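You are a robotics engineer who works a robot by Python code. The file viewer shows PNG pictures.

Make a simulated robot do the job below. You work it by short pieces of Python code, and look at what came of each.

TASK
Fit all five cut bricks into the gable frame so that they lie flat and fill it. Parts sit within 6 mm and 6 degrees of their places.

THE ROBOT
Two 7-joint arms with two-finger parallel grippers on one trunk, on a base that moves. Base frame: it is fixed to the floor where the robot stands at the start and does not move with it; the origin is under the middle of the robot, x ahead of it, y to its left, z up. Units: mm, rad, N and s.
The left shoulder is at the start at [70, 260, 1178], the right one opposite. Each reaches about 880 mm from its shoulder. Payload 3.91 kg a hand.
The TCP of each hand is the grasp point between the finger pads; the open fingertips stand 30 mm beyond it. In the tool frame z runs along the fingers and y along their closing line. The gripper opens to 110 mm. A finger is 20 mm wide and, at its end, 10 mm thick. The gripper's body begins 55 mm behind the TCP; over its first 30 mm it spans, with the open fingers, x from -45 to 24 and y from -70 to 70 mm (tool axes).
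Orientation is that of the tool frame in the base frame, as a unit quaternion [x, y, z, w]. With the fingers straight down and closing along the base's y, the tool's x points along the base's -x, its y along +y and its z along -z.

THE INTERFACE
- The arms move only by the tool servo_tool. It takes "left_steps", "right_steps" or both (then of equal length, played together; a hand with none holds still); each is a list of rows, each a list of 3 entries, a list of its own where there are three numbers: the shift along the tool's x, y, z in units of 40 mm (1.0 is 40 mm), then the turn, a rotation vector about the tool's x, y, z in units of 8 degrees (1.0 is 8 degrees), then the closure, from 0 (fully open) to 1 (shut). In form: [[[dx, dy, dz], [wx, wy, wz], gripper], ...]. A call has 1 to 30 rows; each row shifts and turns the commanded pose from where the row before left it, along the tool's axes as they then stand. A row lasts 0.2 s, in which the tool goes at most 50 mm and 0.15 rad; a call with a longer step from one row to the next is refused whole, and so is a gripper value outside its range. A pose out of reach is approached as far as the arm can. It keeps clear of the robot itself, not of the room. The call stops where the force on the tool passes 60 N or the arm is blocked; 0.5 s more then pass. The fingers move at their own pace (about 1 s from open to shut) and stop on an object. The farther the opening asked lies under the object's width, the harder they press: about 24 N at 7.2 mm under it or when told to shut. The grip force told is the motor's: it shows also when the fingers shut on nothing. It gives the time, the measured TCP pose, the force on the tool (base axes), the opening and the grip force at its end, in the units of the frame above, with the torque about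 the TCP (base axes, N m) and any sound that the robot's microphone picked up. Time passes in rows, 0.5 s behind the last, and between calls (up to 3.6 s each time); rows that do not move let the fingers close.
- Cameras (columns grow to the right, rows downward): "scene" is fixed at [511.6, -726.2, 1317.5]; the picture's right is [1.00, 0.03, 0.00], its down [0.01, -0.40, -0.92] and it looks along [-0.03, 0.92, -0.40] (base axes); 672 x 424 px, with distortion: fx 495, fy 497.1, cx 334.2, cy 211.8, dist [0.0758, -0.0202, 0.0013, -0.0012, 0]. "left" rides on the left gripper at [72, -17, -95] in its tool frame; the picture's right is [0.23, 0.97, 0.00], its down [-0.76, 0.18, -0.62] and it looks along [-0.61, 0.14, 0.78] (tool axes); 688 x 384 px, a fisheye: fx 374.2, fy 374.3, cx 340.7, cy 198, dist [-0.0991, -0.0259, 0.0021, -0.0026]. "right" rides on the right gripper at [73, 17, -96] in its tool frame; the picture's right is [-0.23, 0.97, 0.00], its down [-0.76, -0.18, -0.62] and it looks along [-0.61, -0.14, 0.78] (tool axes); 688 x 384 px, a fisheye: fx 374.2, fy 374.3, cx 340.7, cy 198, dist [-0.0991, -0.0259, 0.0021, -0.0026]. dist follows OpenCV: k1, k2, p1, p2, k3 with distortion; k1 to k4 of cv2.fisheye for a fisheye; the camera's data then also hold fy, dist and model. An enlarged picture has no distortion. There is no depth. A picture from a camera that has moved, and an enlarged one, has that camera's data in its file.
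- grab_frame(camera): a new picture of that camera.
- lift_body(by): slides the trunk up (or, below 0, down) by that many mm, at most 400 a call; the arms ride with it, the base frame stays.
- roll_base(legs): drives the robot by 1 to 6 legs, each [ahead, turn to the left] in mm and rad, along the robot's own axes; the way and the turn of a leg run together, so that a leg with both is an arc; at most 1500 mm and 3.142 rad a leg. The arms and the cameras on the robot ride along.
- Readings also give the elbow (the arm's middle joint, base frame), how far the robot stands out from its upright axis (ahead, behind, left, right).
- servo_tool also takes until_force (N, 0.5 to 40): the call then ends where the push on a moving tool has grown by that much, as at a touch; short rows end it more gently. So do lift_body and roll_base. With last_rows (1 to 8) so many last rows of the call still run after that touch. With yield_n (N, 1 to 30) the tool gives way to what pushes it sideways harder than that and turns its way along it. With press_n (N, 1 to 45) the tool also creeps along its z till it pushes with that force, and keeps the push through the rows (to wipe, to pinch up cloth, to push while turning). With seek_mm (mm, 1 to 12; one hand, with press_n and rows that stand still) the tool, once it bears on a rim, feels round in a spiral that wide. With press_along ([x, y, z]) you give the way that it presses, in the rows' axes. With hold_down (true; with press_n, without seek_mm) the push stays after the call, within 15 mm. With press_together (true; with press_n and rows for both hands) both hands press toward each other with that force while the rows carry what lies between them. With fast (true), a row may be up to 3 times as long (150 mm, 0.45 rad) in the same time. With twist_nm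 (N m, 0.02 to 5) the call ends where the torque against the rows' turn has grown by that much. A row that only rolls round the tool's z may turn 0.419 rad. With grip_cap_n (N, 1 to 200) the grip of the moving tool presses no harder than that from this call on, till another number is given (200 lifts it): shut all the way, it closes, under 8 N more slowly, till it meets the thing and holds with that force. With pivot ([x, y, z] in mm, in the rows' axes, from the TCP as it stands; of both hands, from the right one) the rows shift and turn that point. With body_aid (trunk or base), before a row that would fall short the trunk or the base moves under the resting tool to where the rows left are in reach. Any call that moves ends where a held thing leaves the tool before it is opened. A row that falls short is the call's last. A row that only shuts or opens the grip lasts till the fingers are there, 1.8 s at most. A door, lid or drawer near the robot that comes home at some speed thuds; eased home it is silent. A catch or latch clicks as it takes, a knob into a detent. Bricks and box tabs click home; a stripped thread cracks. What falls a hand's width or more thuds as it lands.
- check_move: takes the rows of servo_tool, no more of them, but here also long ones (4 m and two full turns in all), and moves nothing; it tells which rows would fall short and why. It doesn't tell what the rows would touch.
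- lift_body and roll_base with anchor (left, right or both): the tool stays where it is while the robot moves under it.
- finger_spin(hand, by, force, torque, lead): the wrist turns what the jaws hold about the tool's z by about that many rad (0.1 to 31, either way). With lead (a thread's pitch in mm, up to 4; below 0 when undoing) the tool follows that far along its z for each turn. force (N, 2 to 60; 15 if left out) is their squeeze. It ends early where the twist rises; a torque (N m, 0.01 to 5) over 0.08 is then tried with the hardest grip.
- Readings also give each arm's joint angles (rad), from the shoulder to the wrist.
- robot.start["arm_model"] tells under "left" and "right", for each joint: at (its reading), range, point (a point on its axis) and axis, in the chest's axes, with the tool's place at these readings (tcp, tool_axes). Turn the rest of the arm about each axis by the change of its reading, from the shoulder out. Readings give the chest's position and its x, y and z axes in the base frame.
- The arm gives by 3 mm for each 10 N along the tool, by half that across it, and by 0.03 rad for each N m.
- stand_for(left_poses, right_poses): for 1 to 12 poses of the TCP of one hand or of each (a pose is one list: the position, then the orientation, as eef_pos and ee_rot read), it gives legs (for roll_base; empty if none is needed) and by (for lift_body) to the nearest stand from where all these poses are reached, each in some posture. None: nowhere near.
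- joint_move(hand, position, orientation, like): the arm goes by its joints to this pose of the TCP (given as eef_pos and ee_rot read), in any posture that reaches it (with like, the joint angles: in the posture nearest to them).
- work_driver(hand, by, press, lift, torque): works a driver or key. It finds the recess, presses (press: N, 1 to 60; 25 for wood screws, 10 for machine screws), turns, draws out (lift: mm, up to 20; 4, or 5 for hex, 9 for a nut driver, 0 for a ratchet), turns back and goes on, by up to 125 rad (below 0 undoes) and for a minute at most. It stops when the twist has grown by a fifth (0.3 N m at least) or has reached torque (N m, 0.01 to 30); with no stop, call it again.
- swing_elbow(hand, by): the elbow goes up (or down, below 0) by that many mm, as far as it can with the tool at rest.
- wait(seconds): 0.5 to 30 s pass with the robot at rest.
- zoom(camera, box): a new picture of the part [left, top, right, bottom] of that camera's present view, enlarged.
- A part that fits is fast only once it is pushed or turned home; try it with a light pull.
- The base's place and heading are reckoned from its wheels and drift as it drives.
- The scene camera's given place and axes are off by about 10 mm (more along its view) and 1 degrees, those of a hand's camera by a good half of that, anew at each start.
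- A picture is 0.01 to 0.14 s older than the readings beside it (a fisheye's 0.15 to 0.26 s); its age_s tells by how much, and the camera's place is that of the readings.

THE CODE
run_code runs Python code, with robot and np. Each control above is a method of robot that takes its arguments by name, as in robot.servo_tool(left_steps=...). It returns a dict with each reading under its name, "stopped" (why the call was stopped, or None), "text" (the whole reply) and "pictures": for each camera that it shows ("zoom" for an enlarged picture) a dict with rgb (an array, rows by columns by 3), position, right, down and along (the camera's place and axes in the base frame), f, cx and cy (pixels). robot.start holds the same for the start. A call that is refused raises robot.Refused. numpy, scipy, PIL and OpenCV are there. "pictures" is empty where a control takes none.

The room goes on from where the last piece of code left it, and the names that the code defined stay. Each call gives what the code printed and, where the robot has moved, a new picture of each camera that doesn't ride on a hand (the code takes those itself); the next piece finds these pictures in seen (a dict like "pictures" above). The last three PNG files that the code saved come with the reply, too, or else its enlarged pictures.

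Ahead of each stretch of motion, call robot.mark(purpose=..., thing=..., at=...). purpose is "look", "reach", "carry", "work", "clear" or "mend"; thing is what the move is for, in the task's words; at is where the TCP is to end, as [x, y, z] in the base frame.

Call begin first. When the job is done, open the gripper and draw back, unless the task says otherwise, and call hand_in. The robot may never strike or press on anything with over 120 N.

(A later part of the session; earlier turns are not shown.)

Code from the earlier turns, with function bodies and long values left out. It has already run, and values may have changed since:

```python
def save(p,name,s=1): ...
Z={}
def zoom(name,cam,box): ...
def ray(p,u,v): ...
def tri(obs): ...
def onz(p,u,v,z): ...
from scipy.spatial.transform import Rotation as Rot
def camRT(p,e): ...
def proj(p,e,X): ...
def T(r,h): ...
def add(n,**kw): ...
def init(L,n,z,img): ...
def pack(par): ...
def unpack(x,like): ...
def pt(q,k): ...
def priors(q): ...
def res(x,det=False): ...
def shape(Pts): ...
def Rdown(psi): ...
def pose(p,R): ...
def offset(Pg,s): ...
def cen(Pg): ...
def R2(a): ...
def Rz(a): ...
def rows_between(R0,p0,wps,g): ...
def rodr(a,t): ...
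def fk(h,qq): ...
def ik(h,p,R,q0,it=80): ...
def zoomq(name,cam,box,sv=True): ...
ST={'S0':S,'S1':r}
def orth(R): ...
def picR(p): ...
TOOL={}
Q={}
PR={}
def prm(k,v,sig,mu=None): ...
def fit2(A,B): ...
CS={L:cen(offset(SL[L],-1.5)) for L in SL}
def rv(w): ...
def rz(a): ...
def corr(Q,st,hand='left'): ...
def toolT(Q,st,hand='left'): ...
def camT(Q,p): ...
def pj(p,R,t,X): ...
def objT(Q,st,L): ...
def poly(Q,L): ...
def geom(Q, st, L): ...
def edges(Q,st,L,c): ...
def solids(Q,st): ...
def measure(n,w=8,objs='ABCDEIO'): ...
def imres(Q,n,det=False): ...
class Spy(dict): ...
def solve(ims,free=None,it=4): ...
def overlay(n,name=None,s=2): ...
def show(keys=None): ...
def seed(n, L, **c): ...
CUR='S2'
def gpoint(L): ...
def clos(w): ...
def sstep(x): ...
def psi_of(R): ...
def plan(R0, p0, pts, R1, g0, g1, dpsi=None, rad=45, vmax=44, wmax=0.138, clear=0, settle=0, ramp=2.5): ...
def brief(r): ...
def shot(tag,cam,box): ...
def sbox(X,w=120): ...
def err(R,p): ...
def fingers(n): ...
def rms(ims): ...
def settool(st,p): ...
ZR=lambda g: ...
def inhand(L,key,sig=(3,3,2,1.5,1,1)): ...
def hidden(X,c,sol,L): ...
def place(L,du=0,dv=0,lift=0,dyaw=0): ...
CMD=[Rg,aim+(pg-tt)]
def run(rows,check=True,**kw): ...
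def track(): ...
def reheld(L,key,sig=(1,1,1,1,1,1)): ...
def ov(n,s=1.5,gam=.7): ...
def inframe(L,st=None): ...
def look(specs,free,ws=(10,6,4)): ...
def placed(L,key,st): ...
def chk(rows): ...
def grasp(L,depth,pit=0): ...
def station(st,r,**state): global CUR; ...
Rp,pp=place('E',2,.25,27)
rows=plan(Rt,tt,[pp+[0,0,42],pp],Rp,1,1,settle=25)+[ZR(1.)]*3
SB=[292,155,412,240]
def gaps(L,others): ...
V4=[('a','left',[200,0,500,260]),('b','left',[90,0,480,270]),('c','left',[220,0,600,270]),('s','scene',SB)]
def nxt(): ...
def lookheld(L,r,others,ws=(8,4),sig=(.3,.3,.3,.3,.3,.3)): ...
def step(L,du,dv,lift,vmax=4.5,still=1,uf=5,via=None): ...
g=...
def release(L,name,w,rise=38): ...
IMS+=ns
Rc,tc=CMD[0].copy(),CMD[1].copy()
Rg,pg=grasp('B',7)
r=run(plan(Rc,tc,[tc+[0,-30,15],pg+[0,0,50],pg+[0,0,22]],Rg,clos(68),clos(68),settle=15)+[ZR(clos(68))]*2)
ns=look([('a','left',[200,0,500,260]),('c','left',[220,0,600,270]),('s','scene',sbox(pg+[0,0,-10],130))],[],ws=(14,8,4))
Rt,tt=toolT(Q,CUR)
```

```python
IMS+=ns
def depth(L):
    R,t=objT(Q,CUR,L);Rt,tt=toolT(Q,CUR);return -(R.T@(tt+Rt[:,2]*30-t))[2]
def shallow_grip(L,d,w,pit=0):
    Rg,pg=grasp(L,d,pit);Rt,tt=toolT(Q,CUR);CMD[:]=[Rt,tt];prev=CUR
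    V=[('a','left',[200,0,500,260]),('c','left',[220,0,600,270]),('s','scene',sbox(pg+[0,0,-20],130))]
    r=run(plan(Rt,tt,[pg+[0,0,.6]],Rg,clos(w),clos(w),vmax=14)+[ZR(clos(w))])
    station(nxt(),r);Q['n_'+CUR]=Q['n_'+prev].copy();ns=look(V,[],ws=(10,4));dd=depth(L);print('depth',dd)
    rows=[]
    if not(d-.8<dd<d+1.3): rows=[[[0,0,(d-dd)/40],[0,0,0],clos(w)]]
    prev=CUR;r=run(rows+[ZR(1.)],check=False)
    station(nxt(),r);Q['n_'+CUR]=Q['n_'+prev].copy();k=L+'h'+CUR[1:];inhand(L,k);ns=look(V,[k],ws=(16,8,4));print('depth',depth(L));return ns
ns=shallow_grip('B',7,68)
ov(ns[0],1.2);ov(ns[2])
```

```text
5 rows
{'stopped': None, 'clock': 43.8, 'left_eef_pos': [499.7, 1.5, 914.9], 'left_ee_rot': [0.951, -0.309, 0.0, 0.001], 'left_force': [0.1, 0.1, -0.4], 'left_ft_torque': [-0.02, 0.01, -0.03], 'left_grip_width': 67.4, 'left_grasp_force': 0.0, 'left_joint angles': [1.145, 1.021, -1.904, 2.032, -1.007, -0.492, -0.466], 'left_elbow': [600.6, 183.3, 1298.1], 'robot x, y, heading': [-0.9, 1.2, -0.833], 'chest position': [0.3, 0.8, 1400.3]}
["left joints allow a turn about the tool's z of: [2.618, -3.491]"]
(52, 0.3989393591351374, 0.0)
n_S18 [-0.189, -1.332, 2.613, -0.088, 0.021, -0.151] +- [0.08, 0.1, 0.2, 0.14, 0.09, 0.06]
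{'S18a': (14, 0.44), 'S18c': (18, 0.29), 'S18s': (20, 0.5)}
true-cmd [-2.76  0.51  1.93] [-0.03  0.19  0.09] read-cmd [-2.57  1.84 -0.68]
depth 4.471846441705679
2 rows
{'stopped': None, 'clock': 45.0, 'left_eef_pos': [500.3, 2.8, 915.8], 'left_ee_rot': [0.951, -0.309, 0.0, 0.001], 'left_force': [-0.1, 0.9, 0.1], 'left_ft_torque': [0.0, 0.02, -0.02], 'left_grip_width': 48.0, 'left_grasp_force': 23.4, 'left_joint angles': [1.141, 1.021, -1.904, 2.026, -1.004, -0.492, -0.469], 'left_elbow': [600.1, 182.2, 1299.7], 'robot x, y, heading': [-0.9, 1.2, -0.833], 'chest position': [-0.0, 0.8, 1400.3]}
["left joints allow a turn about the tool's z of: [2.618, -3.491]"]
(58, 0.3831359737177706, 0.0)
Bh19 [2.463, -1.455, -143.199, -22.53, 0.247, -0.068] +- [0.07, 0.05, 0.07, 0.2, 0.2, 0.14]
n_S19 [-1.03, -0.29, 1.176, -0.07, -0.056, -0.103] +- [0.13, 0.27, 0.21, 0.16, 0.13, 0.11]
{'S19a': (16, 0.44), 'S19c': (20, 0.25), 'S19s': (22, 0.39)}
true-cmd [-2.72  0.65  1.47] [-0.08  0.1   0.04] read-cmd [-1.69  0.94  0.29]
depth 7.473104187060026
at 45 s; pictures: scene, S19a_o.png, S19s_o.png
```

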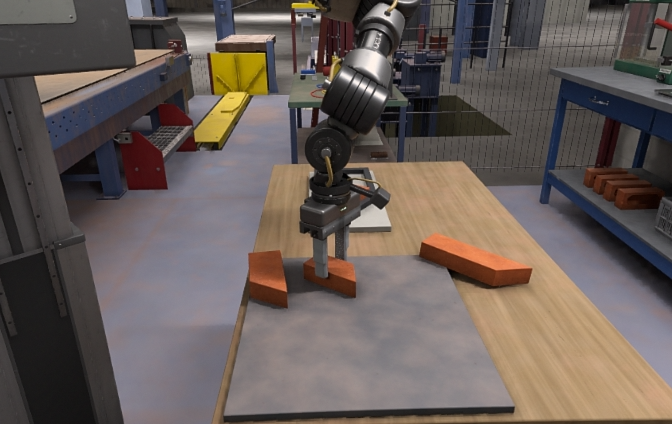

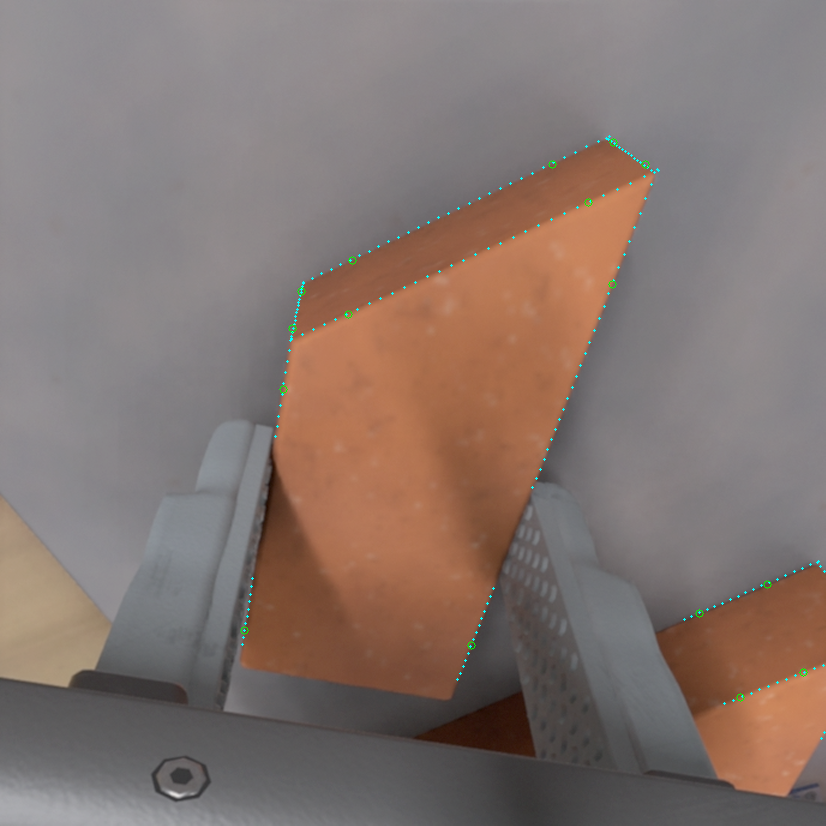

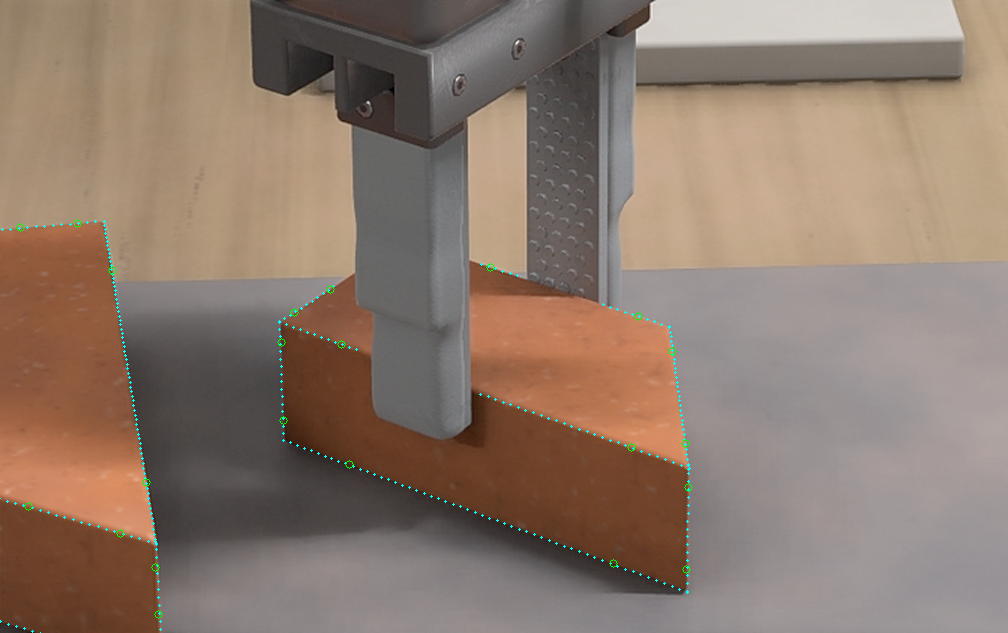

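```python
IMS+=ns
Rt,tt=toolT(Q,CUR);CMD[:]=[Rt,tt]
Rp,pp=place('B',.9,.3,41)
robot.mark(purpose='carry',thing='short raking cut brick',at=place('B',0,0,8)[1].round().tolist())
rows=plan(Rt,tt,[tt+[0,0,65],pp+[0,0,28],pp],Rp,1,1,dpsi=(psi_of(Rp)-psi_of(Rt))%360,clear=18,settle=10,wmax=.145,ramp=2)
rows+=[ZR(1.)]*min(3,30-len(rows))
r=run(rows)
ns,g=lookheld('B',r,'DE',ws=(12,7,4),sig=(1,1,1,1,1,1))
for n in ns[1:]: ov(n,1.5)
```

```text
27 rows
{'stopped': None, 'clock': 51.0, 'left_eef_pos': [520.3, 333.4, 958.9], 'left_ee_rot': [0.307, 0.952, 0.001, 0.0], 'left_force': [-0.5, 0.1, -3.1], 'left_mean force': [-0.15, -0.05, -2.91], 'left_ft_torque': [0.01, -0.01, 0.05], 'left_grip_width': 48.0, 'left_grasp_force': 24.4, 'left_joint angles': [1.19, 1.904, -2.183, 1.988, -0.609, -0.227, 1.702], 'left_elbow': [444.5, 444.2, 1417.0], 'robot x, y, heading': [-0.9, 1.2, -0.833], 'chest position': [0.3, -0.3, 1396.9]}
["left joints allow a turn about the tool's z of: [4.712, -1.396]"]
(170, 0.7727830697977103, 0.08823529411764706)
Bh20 [2.027, -0.347, -142.657, -20.356, -0.783, -1.597] +- [0.06, 0.05, 0.09, 0.12, 0.2, 0.14]
n_S20 [2.552, 0.08, -1.487, 0.155, -0.236, -0.066] +- [0.08, 0.15, 0.08, 0.07, 0.06, 0.03]
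{'S20a': (38, 1.15), 'S20b': (30, 0.98), 'S20c': (28, 1.0), 'S20s': (74, 0.85)}
true-cmd [ 0.91 -0.05  0.71] [ 0.03 -0.22 -0.11] read-cmd [-1.64 -0.13  2.2 ]
B du -0.31 dv 0.97 lift 43.88 yaw 0.44 tilt [1.77 0.38]
gaps {'slope': 1.12, 'base': 1.94, 'D': 2.83, 'E': 1.46}
at 51 s; pictures: scene, S20b_o.png, S20c_o.png, S20s_o.png
```

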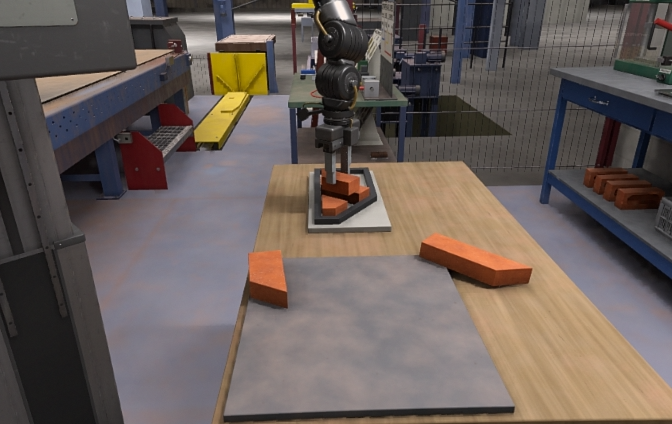

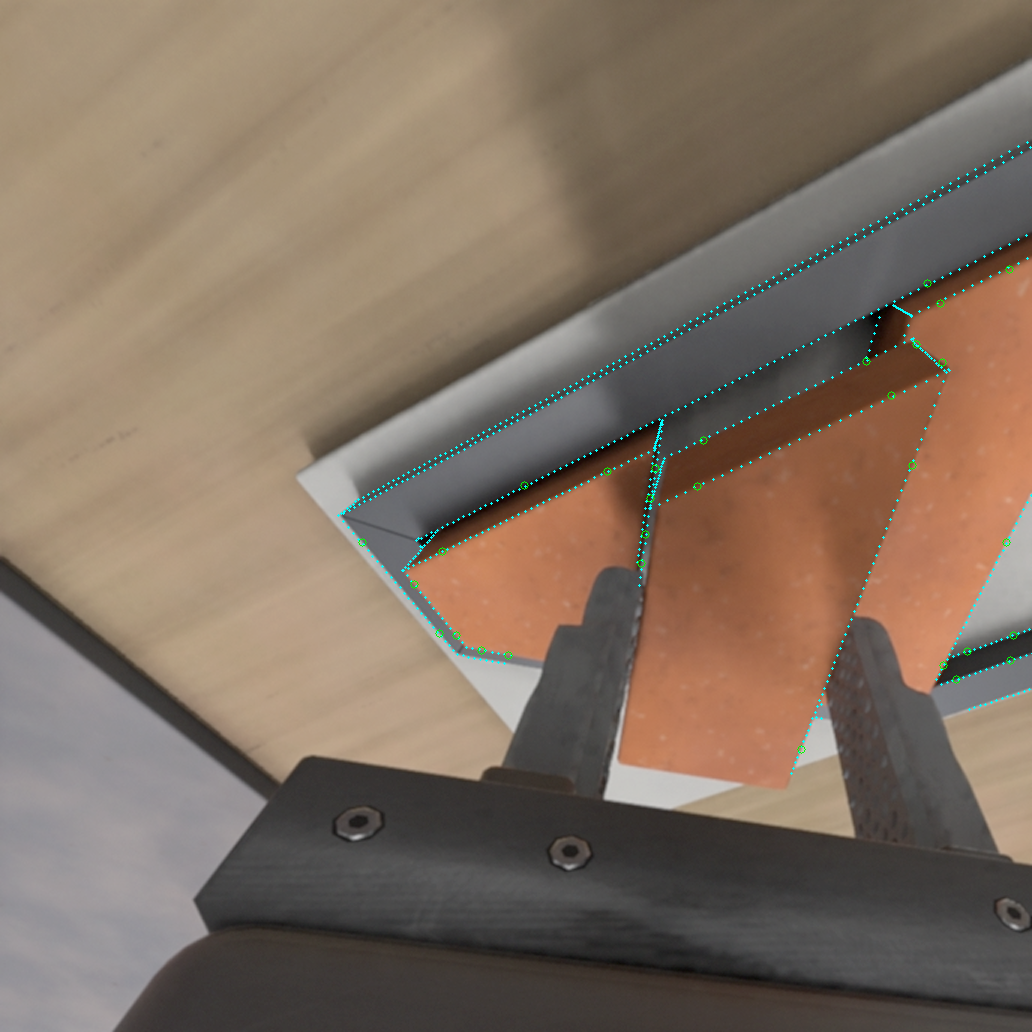

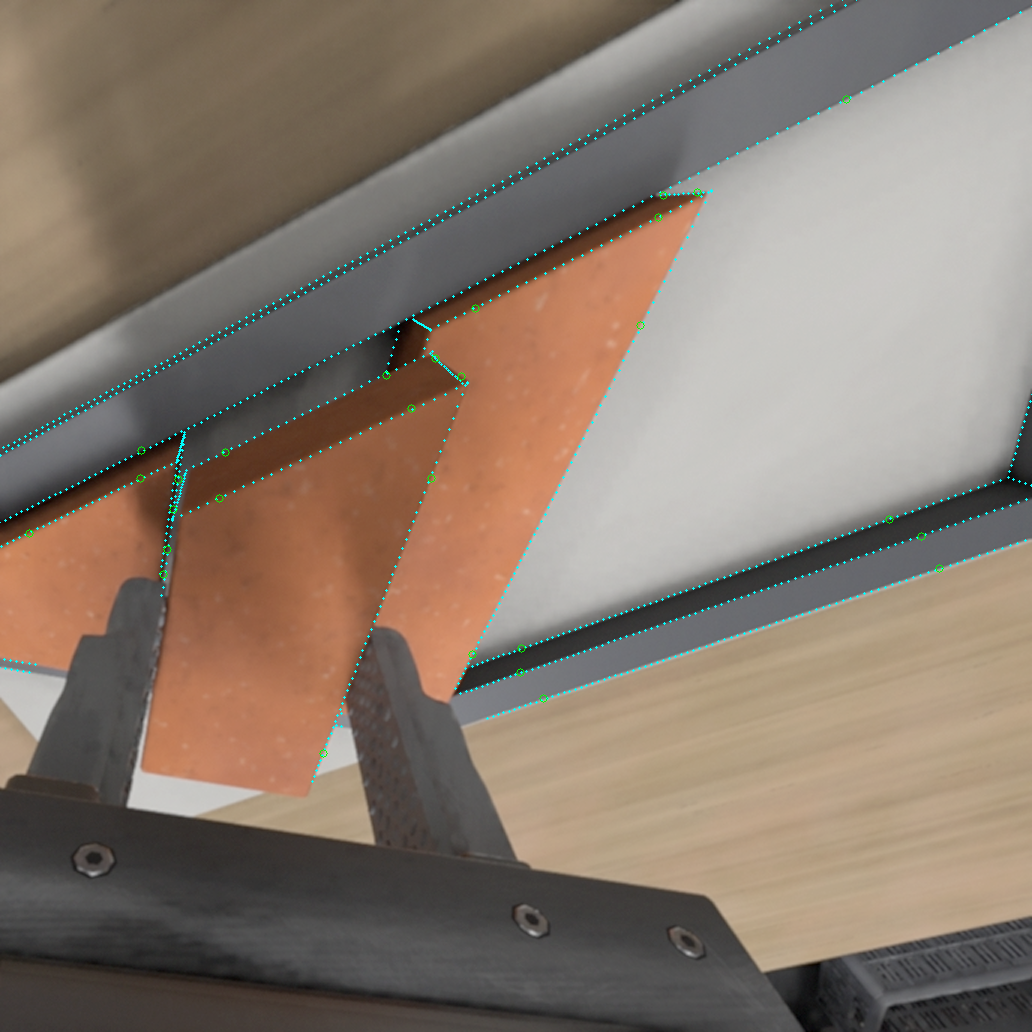

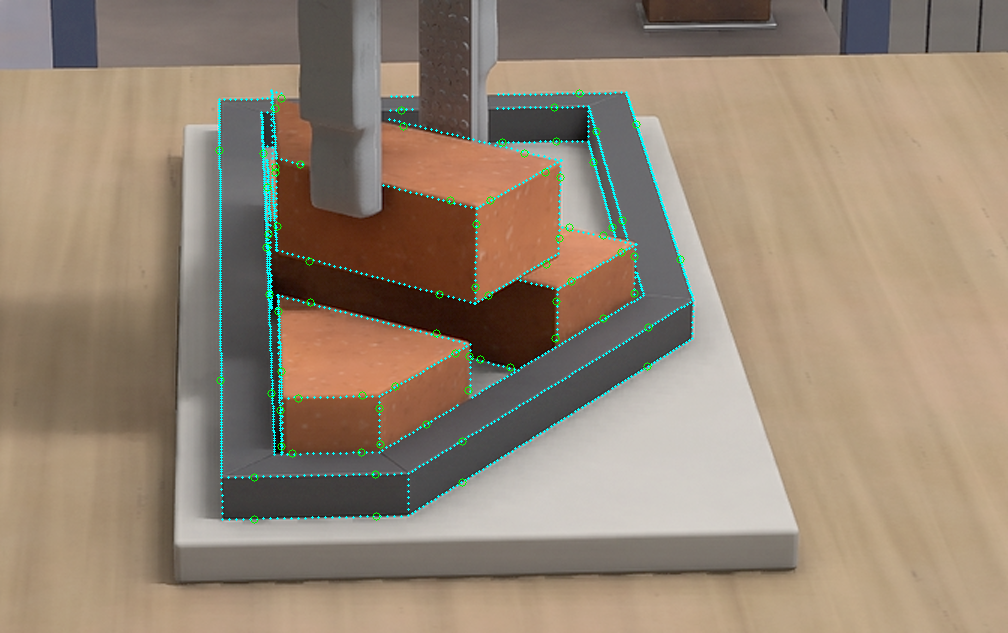

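```python
import inspect
def solids(Q,st):
    out=[]
    def prism(Pg,R,t,z0,z1):
        e=np.roll(Pg,-1,0)-Pg;e=e/np.linalg.norm(e,axis=1)[:,None];N=np.c_[e[:,1],-e[:,0]]
        Nn=np.r_[np.c_[N,np.zeros(len(N))],[[0,0,1],[0,0,-1]]];d=np.r_[(N*Pg).sum(1),z1,-z0]
        Nw=Nn@R.T;return Nw,d+Nw@t
    for L in 'ABCDE': out.append((L,*prism(poly(Q,L),*objT(Q,st,L),-Q['h'][0],0)))
    I,O=poly(Q,'I'),poly(Q,'O')
    for i in range(5): j=(i+1)%5;out.append(('F',*prism(np.array([I[i],O[i],O[j],I[j]]),*objT(Q,st,'F'),(Q['zp']-Q['zf'])[0],0)))
    for hand in('left','right'):
        R,t=toolT(Q,st,hand);w=ST[st][hand+'_grip_width']/2+.7
        bx=lambda x0,x1,y0,y1:np.array([[x0,min(y0,y1)],[x1,min(y0,y1)],[x1,max(y0,y1)],[x0,max(y0,y1)]],float)
        for sg in(1,-1):
            out.append(('g',*prism(bx(-10,10,sg*w,sg*(w+11)),R,t,-60,30)));out.append(('g',*prism(bx(-11,11,sg*w,sg*(w+17)),R,t,-60,3)));out.append(('g',*prism(bx(-14,14,sg*(w+2),sg*(w+24)),R,t,-80,-38)))
        out.append(('g',*prism(bx(-50,22,-72,72),R,t,-88,-55)))
        out.append(('G',*prism(bx(-65,50,-72,72),R,t,-300,-85)))
    return out
def refit(ns,free,ws=(12,6)):
    for w in ws:
        for n in ns: measure(n,w if Z[n]['cam']!='scene' else min(w,6))
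        solve(ns,['n_'+CUR])
    for w in(3,2.5):
        for n in ns: measure(n,w)
        o=solve(ns,free+['n_'+CUR])
    print(o);show(free+['n_'+CUR]);rms(ns);track()
Q['Bh20']=Q['Bh19'].copy();PR['Bh20']=(Q['Bh19'].copy(),np.ones(6)*.4)
refit(ns,['Bh20'],ws=(6,4));inframe('B');gaps('B','DE')
ov('S20a',1.8)
save(np.hstack([Z['S19a']['rgb'],Z['S20a']['rgb']]),'cmp.png')
```

```text
(180, 0.6699925520253696, 0.016666666666666666)
Bh20 [2.326, -1.399, -143.108, -21.939, 0.331, -0.408] +- [0.05, 0.05, 0.07, 0.09, 0.15, 0.11]
n_S20 [2.472, 0.228, -1.209, 0.13, -0.205, -0.087] +- [0.07, 0.13, 0.07, 0.06, 0.06, 0.03]
{'S20a': (42, 0.7), 'S20b': (34, 0.43), 'S20c': (30, 0.4), 'S20s': (74, 0.61)}
true-cmd [0.83 0.1  0.99] [ 0.01 -0.19 -0.13] read-cmd [-1.64 -0.13  2.2 ]
B du 0.86 dv 1.28 lift 42.58 yaw -0.04 tilt [0.14 0.13]
gaps {'slope': 1.1, 'base': 2.81, 'D': 3.54, 'E': 1.06}
at 51 s; pictures: S20a_o.png, cmp.png
```

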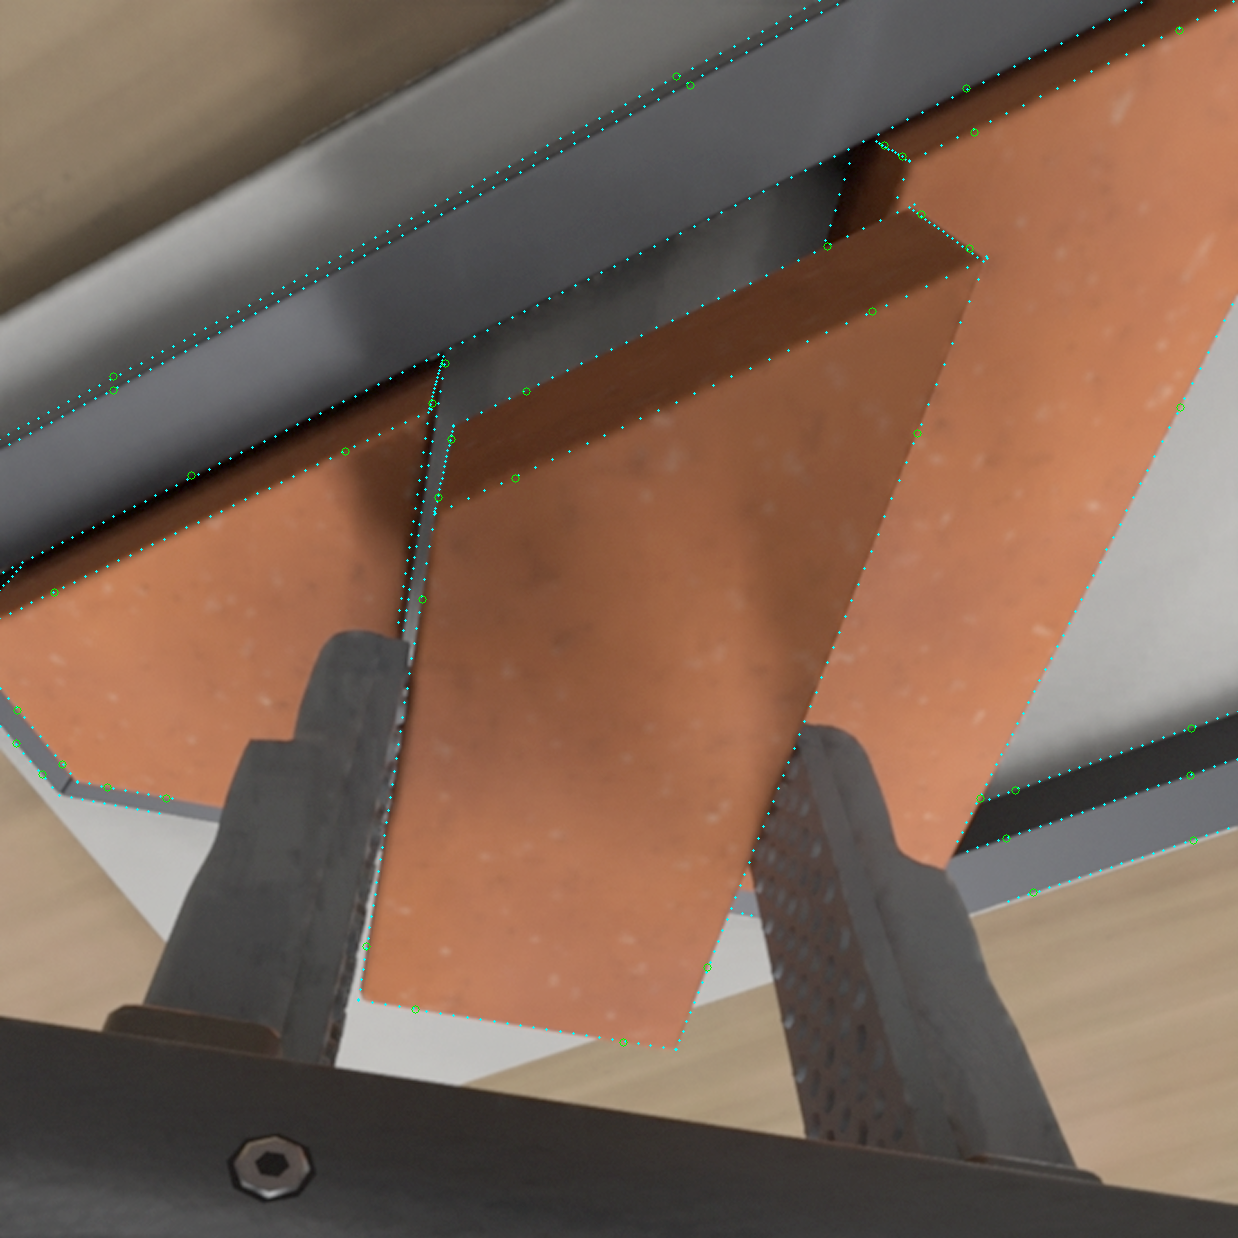

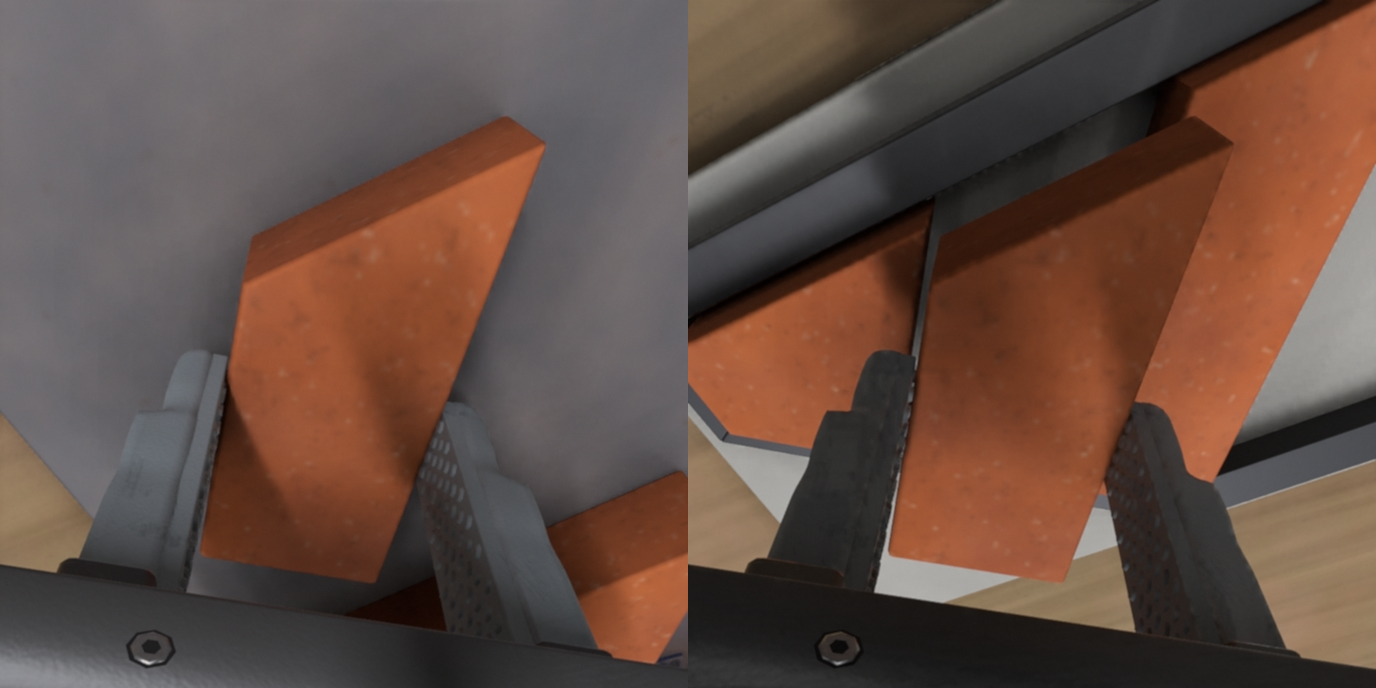

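```python
IMS+=ns
def lookheld(L,r,others,ws=(8,4),sig=.25):
    prev=CUR;station(nxt(),r);Q['n_'+CUR]=Q['n_'+prev].copy();k=L+'h'+CUR[1:];reheld(L,k,np.ones(6)*sig)
    ns=[shot(*v) for v in V4];refit(ns,[k],ws);inframe(L);return ns,gaps(L,others)
r=step('B',.4,.15,33.5)
ns,g=lookheld('B',r,'DE')
if g>.9 and not r['stopped']:
    r=step('B',.6,.2,16.5)
    ns,g=lookheld('B',r,'DE')
ov(ns[0]);ov(ns[3]);print(depth('B'))
```

```text
5 rows
{'stopped': None, 'clock': 52.3, 'left_eef_pos': [520.0, 330.8, 949.2], 'left_ee_rot': [0.308, 0.951, 0.001, 0.0], 'left_force': [0.0, 0.1, -2.4], 'left_ft_torque': [-0.04, 0.0, 0.02], 'left_grip_width': 48.0, 'left_grasp_force': 24.0, 'left_joint angles': [1.194, 1.874, -2.229, 1.967, -0.562, -0.23, 1.703], 'left_elbow': [449.5, 439.3, 1410.9], 'robot x, y, heading': [-0.9, 1.2, -0.833], 'chest position': [0.2, -0.1, 1396.9]}
["left joints allow a turn about the tool's z of: [4.712, -1.396]"]
(180, 0.6718316720255313, 0.016666666666666666)
Bh21 [2.362, -1.385, -143.089, -21.813, 0.376, -0.495] +- [0.05, 0.05, 0.06, 0.09, 0.13, 0.11]
n_S21 [2.439, 0.19, -0.368, 0.103, -0.282, -0.04] +- [0.06, 0.11, 0.07, 0.06, 0.05, 0.03]
{'S21a': (42, 0.65), 'S21b': (34, 0.46), 'S21c': (32, 0.44), 'S21s': (72, 0.6)}
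true-cmd [ 1.01 -0.35 -1.81] [ 0.15  0.23 -0.09] read-cmd [-1.43 -0.54 -1.44]
B du 0.10 dv 1.03 lift 31.83 yaw -0.07 tilt [0.17 0.32]
gaps {'slope': 0.92, 'base': 2.45, 'D': 2.75, 'E': 1.84}
6 rows
{'stopped': None, 'clock': 53.9, 'left_eef_pos': [519.2, 331.5, 933.4], 'left_ee_rot': [0.307, 0.952, 0.002, 0.006], 'left_force': [-0.4, 0.2, -1.9], 'left_ft_torque': [-0.02, -0.02, -0.04], 'left_grip_width': 48.0, 'left_grasp_force': 23.8, 'left_joint angles': [1.103, 1.805, -2.262, 1.936, -0.426, -0.236, 1.717], 'left_elbow': [471.7, 424.3, 1413.4], 'robot x, y, heading': [-0.9, 1.2, -0.833], 'chest position': [0.5, -0.5, 1401.1]}
["left joints allow a turn about the tool's z of: [4.712, -1.396]"]
(174, 0.7373659847732064, 0.06321839080459771)
Bh22 [2.414, -1.245, -143.163, -21.603, 0.372, -0.67] +- [0.06, 0.07, 0.09, 0.09, 0.14, 0.11]
n_S22 [3.471, -1.255, 0.207, 0.147, -0.212, -0.041] +- [0.05, 0.09, 0.07, 0.06, 0.05, 0.03]
{'S22a': (36, 0.77), 'S22b': (36, 0.78), 'S22c': (34, 0.6), 'S22s': (68, 0.67)}
true-cmd [ 0.15 -0.49  0.76] [ 0.13 -0.23 -0.05] read-cmd [-3.32  0.77  0.55]
B du 0.08 dv 0.31 lift 17.47 yaw -0.12 tilt [ 0.24 -0.1 ]
gaps {'slope': 1.31, 'base': 1.94, 'D': 2.48, 'E': 2.07}
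8.376262985720665
at 54 s; pictures: scene, S22a_o.png, S22s_o.png
```

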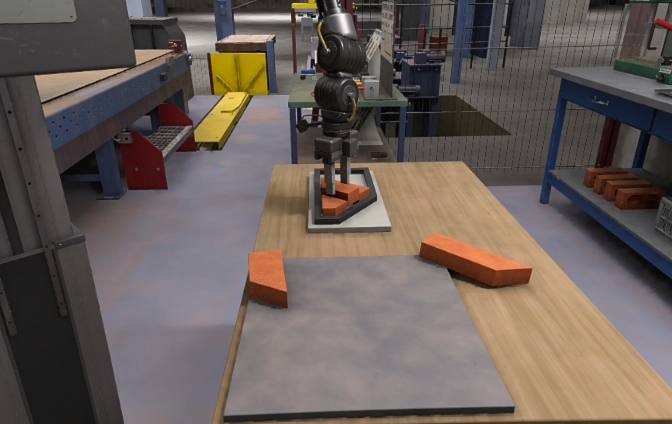

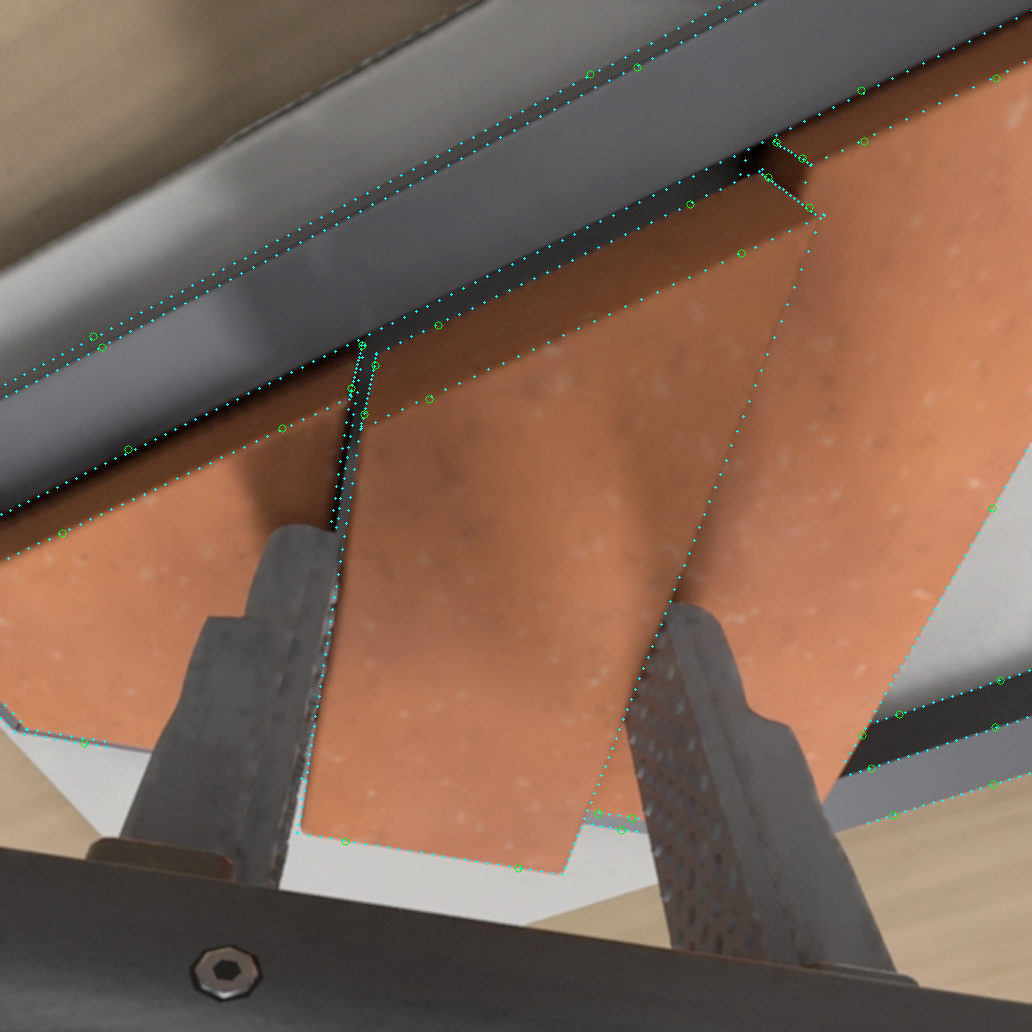

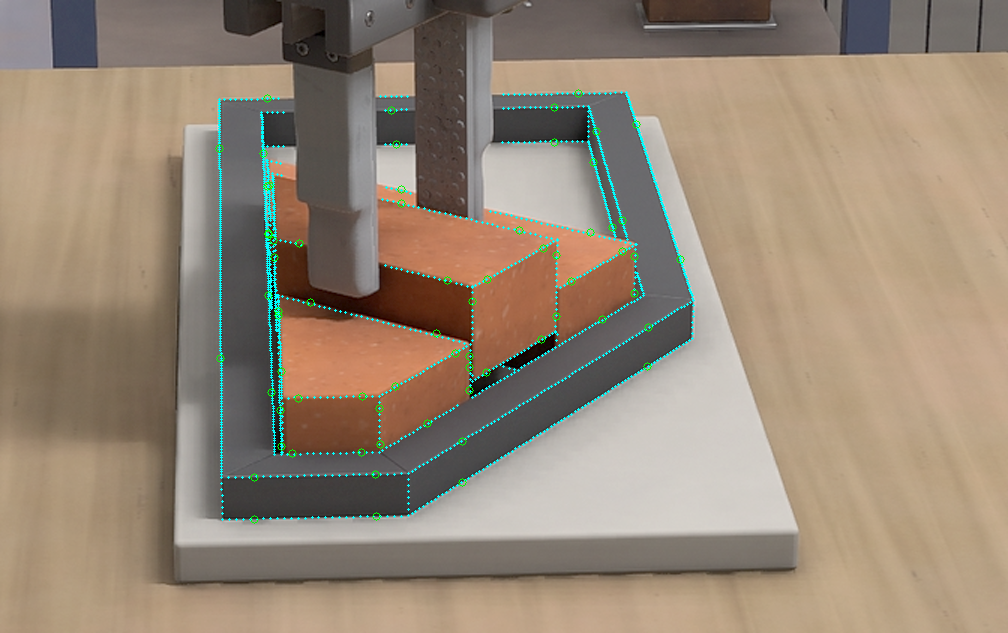

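```python
IMS+=ns
r=step('B',.4,.15,8.4,vmax=3.5,uf=4)
ns,g=lookheld('B',r,'DE');print(depth('B'))
ov(ns[3])
```

```text
5 rows
{'stopped': "stopped in row 5 (left hand): the force on the tool changed by as much as was asked; the commanded pose now lies on the row's line, as far along as the tool got", 'clock': 55.4, 'left_eef_pos': [519.2, 331.2, 926.7], 'left_ee_rot': [0.307, 0.952, -0.002, 0.007], 'left_force': [0.1, 0.2, -3.2], 'left_ft_torque': [-0.01, 0.0, 0.0], 'left_grip_width': 48.0, 'left_grasp_force': 24.3, 'left_joint angles': [0.972, 1.758, -2.213, 1.913, -0.332, -0.222, 1.735], 'left_elbow': [487.2, 413.9, 1411.1], 'robot x, y, heading': [-0.9, 1.2, -0.833], 'chest position': [0.9, 1.3, 1400.8]}
["left joints allow a turn about the tool's z of: [4.712, -1.222]", "stopped in row 5 (left hand): the force on the tool changed by as much as was asked; the commanded pose now lies on the row's line, as far along as the tool got"]
(174, 0.7144186395625727, 0.05172413793103448)
Bh23 [2.324, -1.148, -143.144, -21.656, 0.218, -0.683] +- [0.06, 0.06, 0.08, 0.09, 0.15, 0.11]
n_S23 [3.652, -1.24, 0.043, 0.153, -0.171, -0.096] +- [0.04, 0.08, 0.07, 0.06, 0.05, 0.03]
{'S23a': (42, 0.82), 'S23b': (34, 0.62), 'S23c': (36, 0.59), 'S23s': (62, 0.68)}
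true-cmd [0.46 0.03 1.21] [-0.17 -0.05 -0.07] read-cmd [-3.19  1.27  1.17]
B du 0.22 dv 0.64 lift 9.55 yaw -0.05 tilt [-0.04 -0.13]
gaps {'slope': 1.05, 'base': 2.3, 'D': 2.66, 'E': 1.94}
8.320490083031235
at 55 s; pictures: scene, S23s_o.png
```

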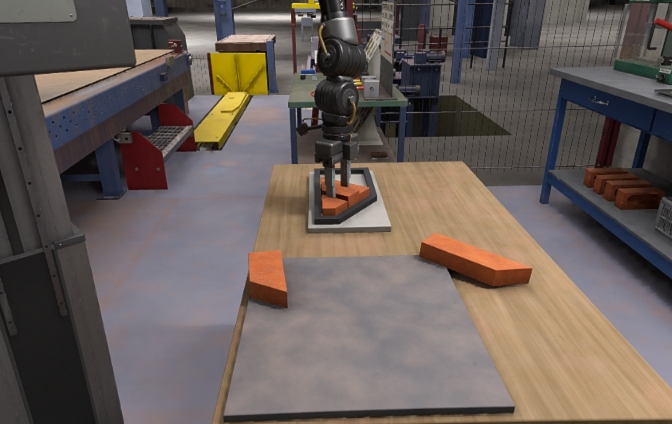

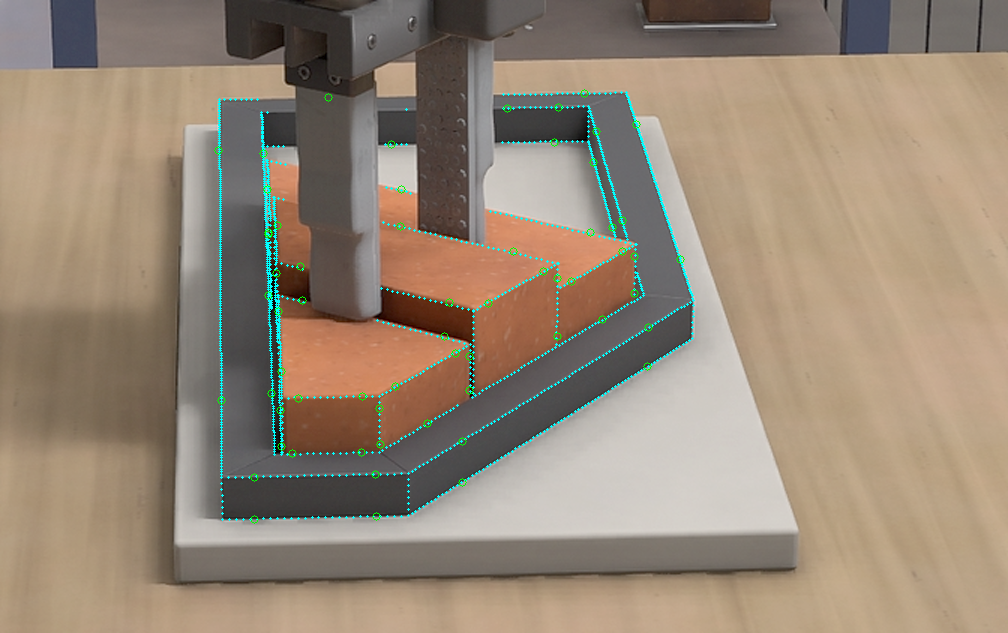

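```python
def release(L,name,w,w2,rise,others):
    last=CUR;Rt,tt=toolT(Q,CUR);CMD[:]=[Rt,tt]
    robot.mark(purpose='clear',thing=name,at=(tt+[0,0,rise]).round().tolist())
    r=run([ZR(clos(w))]+plan(Rt,tt,[tt+[0,0,rise]],Rt,clos(w),clos(w2)))
    station(nxt(),r);placed(L,L+'p',last);Q['n_'+CUR]=Q['n_'+last].copy();fr=[L+'p']
    for M in others: k=M+'p'+CUR[1:];placed(M,k,last);fr.append(k)
    ns=[shot(*v) for v in V4];refit(ns,fr,(8,4))
    for M in L+others: inframe(M)
    gaps(L,others);return ns
ns=release('B','short raking cut brick',53,53,30,'DE')
ov(ns[1]);save(Z[ns[3]],'s.png',1.5)
```

```text
4 rows
{'stopped': None, 'clock': 57.0, 'left_eef_pos': [518.8, 331.9, 957.7], 'left_ee_rot': [0.307, 0.952, -0.001, 0.007], 'left_force': [0.2, 1.0, 0.6], 'left_ft_torque': [-0.02, 0.0, 0.0], 'left_grip_width': 52.7, 'left_grasp_force': 0.2, 'left_joint angles': [0.969, 1.848, -2.101, 1.981, -0.447, -0.216, 1.724], 'left_elbow': [465.4, 427.1, 1431.8], 'robot x, y, heading': [-0.9, 1.2, -0.833], 'chest position': [0.7, 0.8, 1402.2]}
["left joints allow a turn about the tool's z of: [4.712, -1.222]"]
(186, 0.7271565723025697, 0.053763440860215055)
Bp [520.541, 333.762, 1.183] +- [0.06, 0.12, 0.06]
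Dp24 [505.213, 279.247, 0.868] +- [0.07, 0.1, 0.09]
Ep24 [532.577, 385.067, 1.219] +- [0.06, 0.13, 0.07]
n_S24 [3.133, -1.87, -2.675, 0.116, -0.275, -0.061] +- [0.09, 0.17, 0.1, 0.06, 0.07, 0.04]
{'S24a': (50, 0.86), 'S24b': (38, 0.64), 'S24c': (34, 0.62), 'S24s': (64, 0.71)}
true-cmd [-0.19 -0.2  -1.75] [-0.03 -0.08 -0.03] read-cmd [-3.32  1.67  0.93]
B du 0.46 dv 1.34 lift 0.00 yaw 0.04 tilt [0. 0.]
D du -0.20 dv 0.96 lift 0.00 yaw -0.28 tilt [0. 0.]
E du 0.78 dv -0.45 lift 0.00 yaw 0.07 tilt [0. 0.]
gaps {'slope': 0.71, 'base': 2.9, 'D': 2.78, 'E': 1.47}
at 57 s; pictures: scene, S24b_o.png, s.png
```

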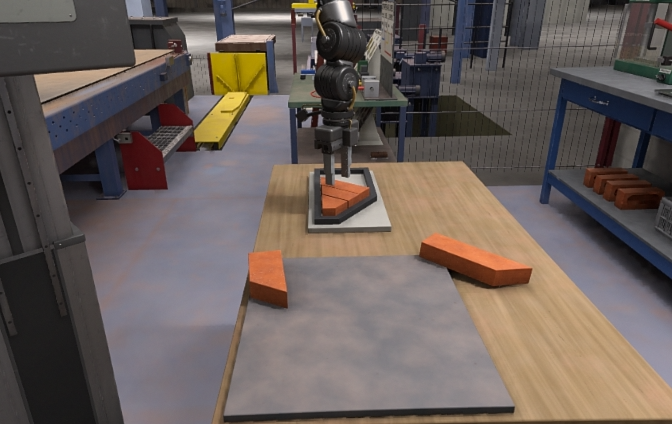

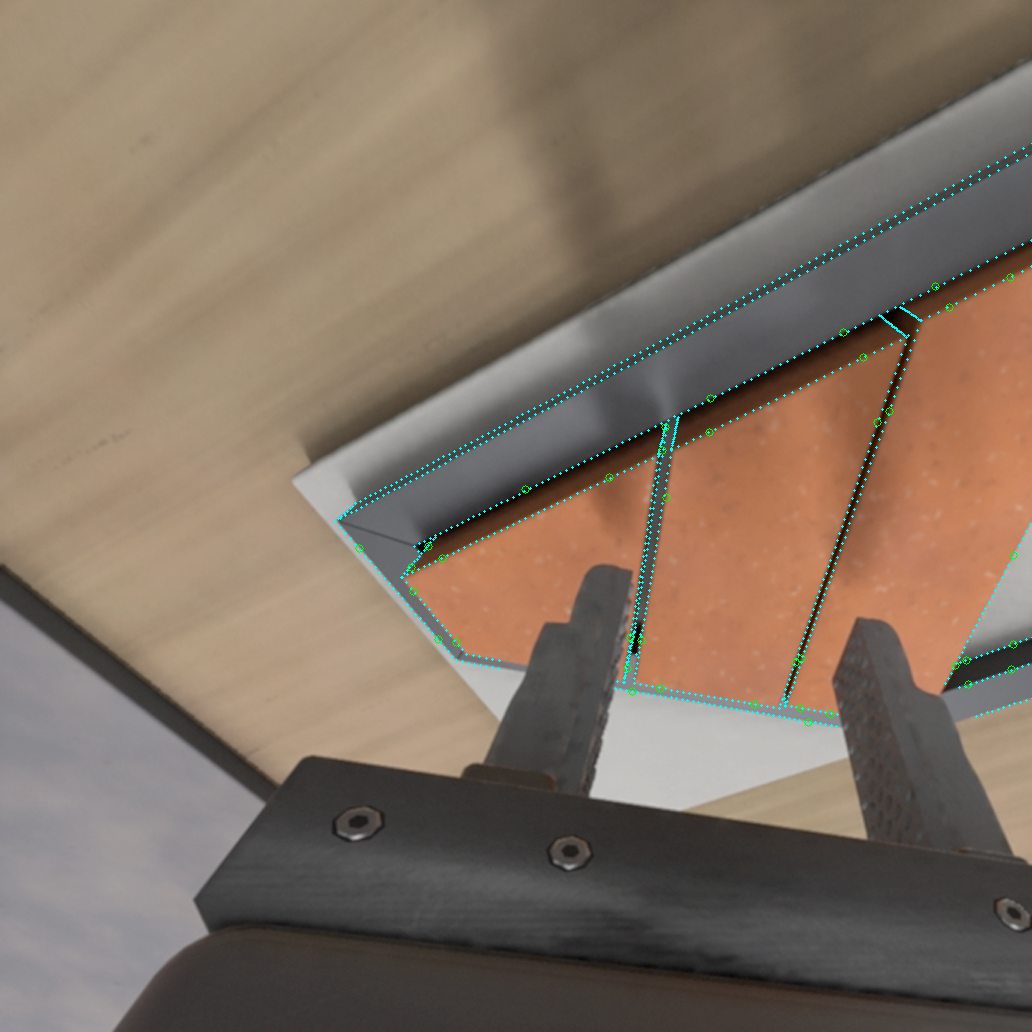

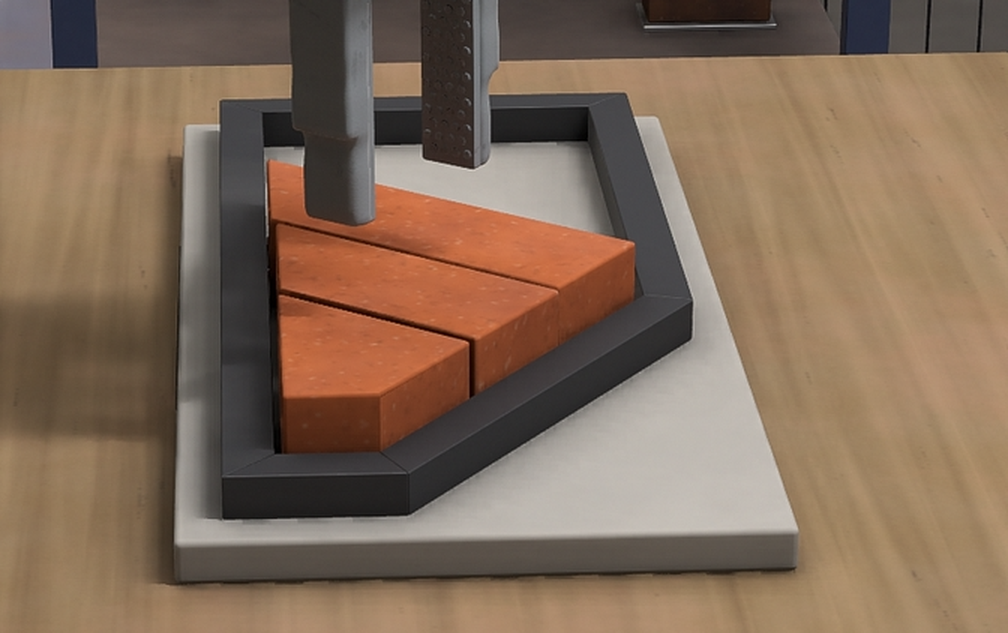

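```python
IMS+=ns
Rt,tt=toolT(Q,CUR);CMD[:]=[Rt,tt]
Rg,pg=grasp('C',12);up=-Rg[:,2];print(pg,psi_of(Rg),up)
Rpl=Rdown(91.2);ppl=np.r_[Q['F0'][:2]+R2(Q['F0'][2])@CS['C'],912]
c=chk(rows_between(Rt,tt,[(pg+up*60,Rg),(pg,Rg),(pg+[0,0,75],Rg),(ppl+[0,0,65],Rpl),(ppl,Rpl)],0));print(c)
assert 'every' in c
robot.mark(purpose='reach',thing='longest cut brick',at=pg.round().tolist())
r=run(plan(Rt,tt,[tt+[20,-22,16],pg+up*60,pg+up*30],Rg,clos(53),clos(80),settle=15)+[ZR(clos(80))]*2)
station(nxt(),r)
ns=look([('a','left',[200,0,500,260]),('b','left',[90,0,480,270]),('s','scene',sbox(pg+[0,0,-10],150))],[],ws=(16,8,4))
ov(ns[1],1.2);ov(ns[2],1.5);print(fingers(ns[2]))
Rt,tt=toolT(Q,CUR);print(Rt.T@(pg-tt),np.degrees(Rot.from_matrix(Rg@Rt.T).as_rotvec()))
```

```text
[753.22  46.72 906.65] 141.42069999864736 [ 0.09 -0.    1.  ]
every row is in reach
13 rows
{'stopped': None, 'clock': 59.9, 'left_eef_pos': [753.6, 45.7, 938.3], 'left_ee_rot': [0.326, 0.944, -0.017, -0.043], 'left_force': [0.5, 0.3, -0.5], 'left_mean force': [0.04, -0.17, -0.09], 'left_ft_torque': [0.0, 0.01, 0.0], 'left_grip_width': 80.7, 'left_grasp_force': 0.0, 'left_joint angles': [1.197, 0.993, -1.717, 0.983, -1.133, 0.148, 1.756], 'left_elbow': [602.5, 166.0, 1313.0], 'robot x, y, heading': [-0.9, 1.2, -0.833], 'chest position': [0.1, -0.3, 1400.7]}
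["left joints allow a turn about the tool's z of: [5.061, -1.396]"]
(34, 0.7221776972283458, 0.0)
n_S25 [2.833, 0.651, -0.014, 0.184, -0.058, 0.163] +- [0.16, 0.16, 0.15, 0.15, 0.16, 0.06]
{'S25a': (8, 0.63), 'S25b': (8, 0.53), 'S25s': (18, 0.53)}
true-cmd [-1.69 -0.64  1.44] [-0.02  0.12  0.52] read-cmd [-4.52 -1.3   1.46]
{(1, -1): [276.5, 212.6], (-1, -1): [323.3, 229.8], (1, 1): [358.3, 148.0], (-1, 1): [402.8, 163.3]}
[-1.06  1.69 31.28] [ 0.02 -0.12 -0.52]
at 60 s; pictures: scene, S25b_o.png, S25s_o.png
```

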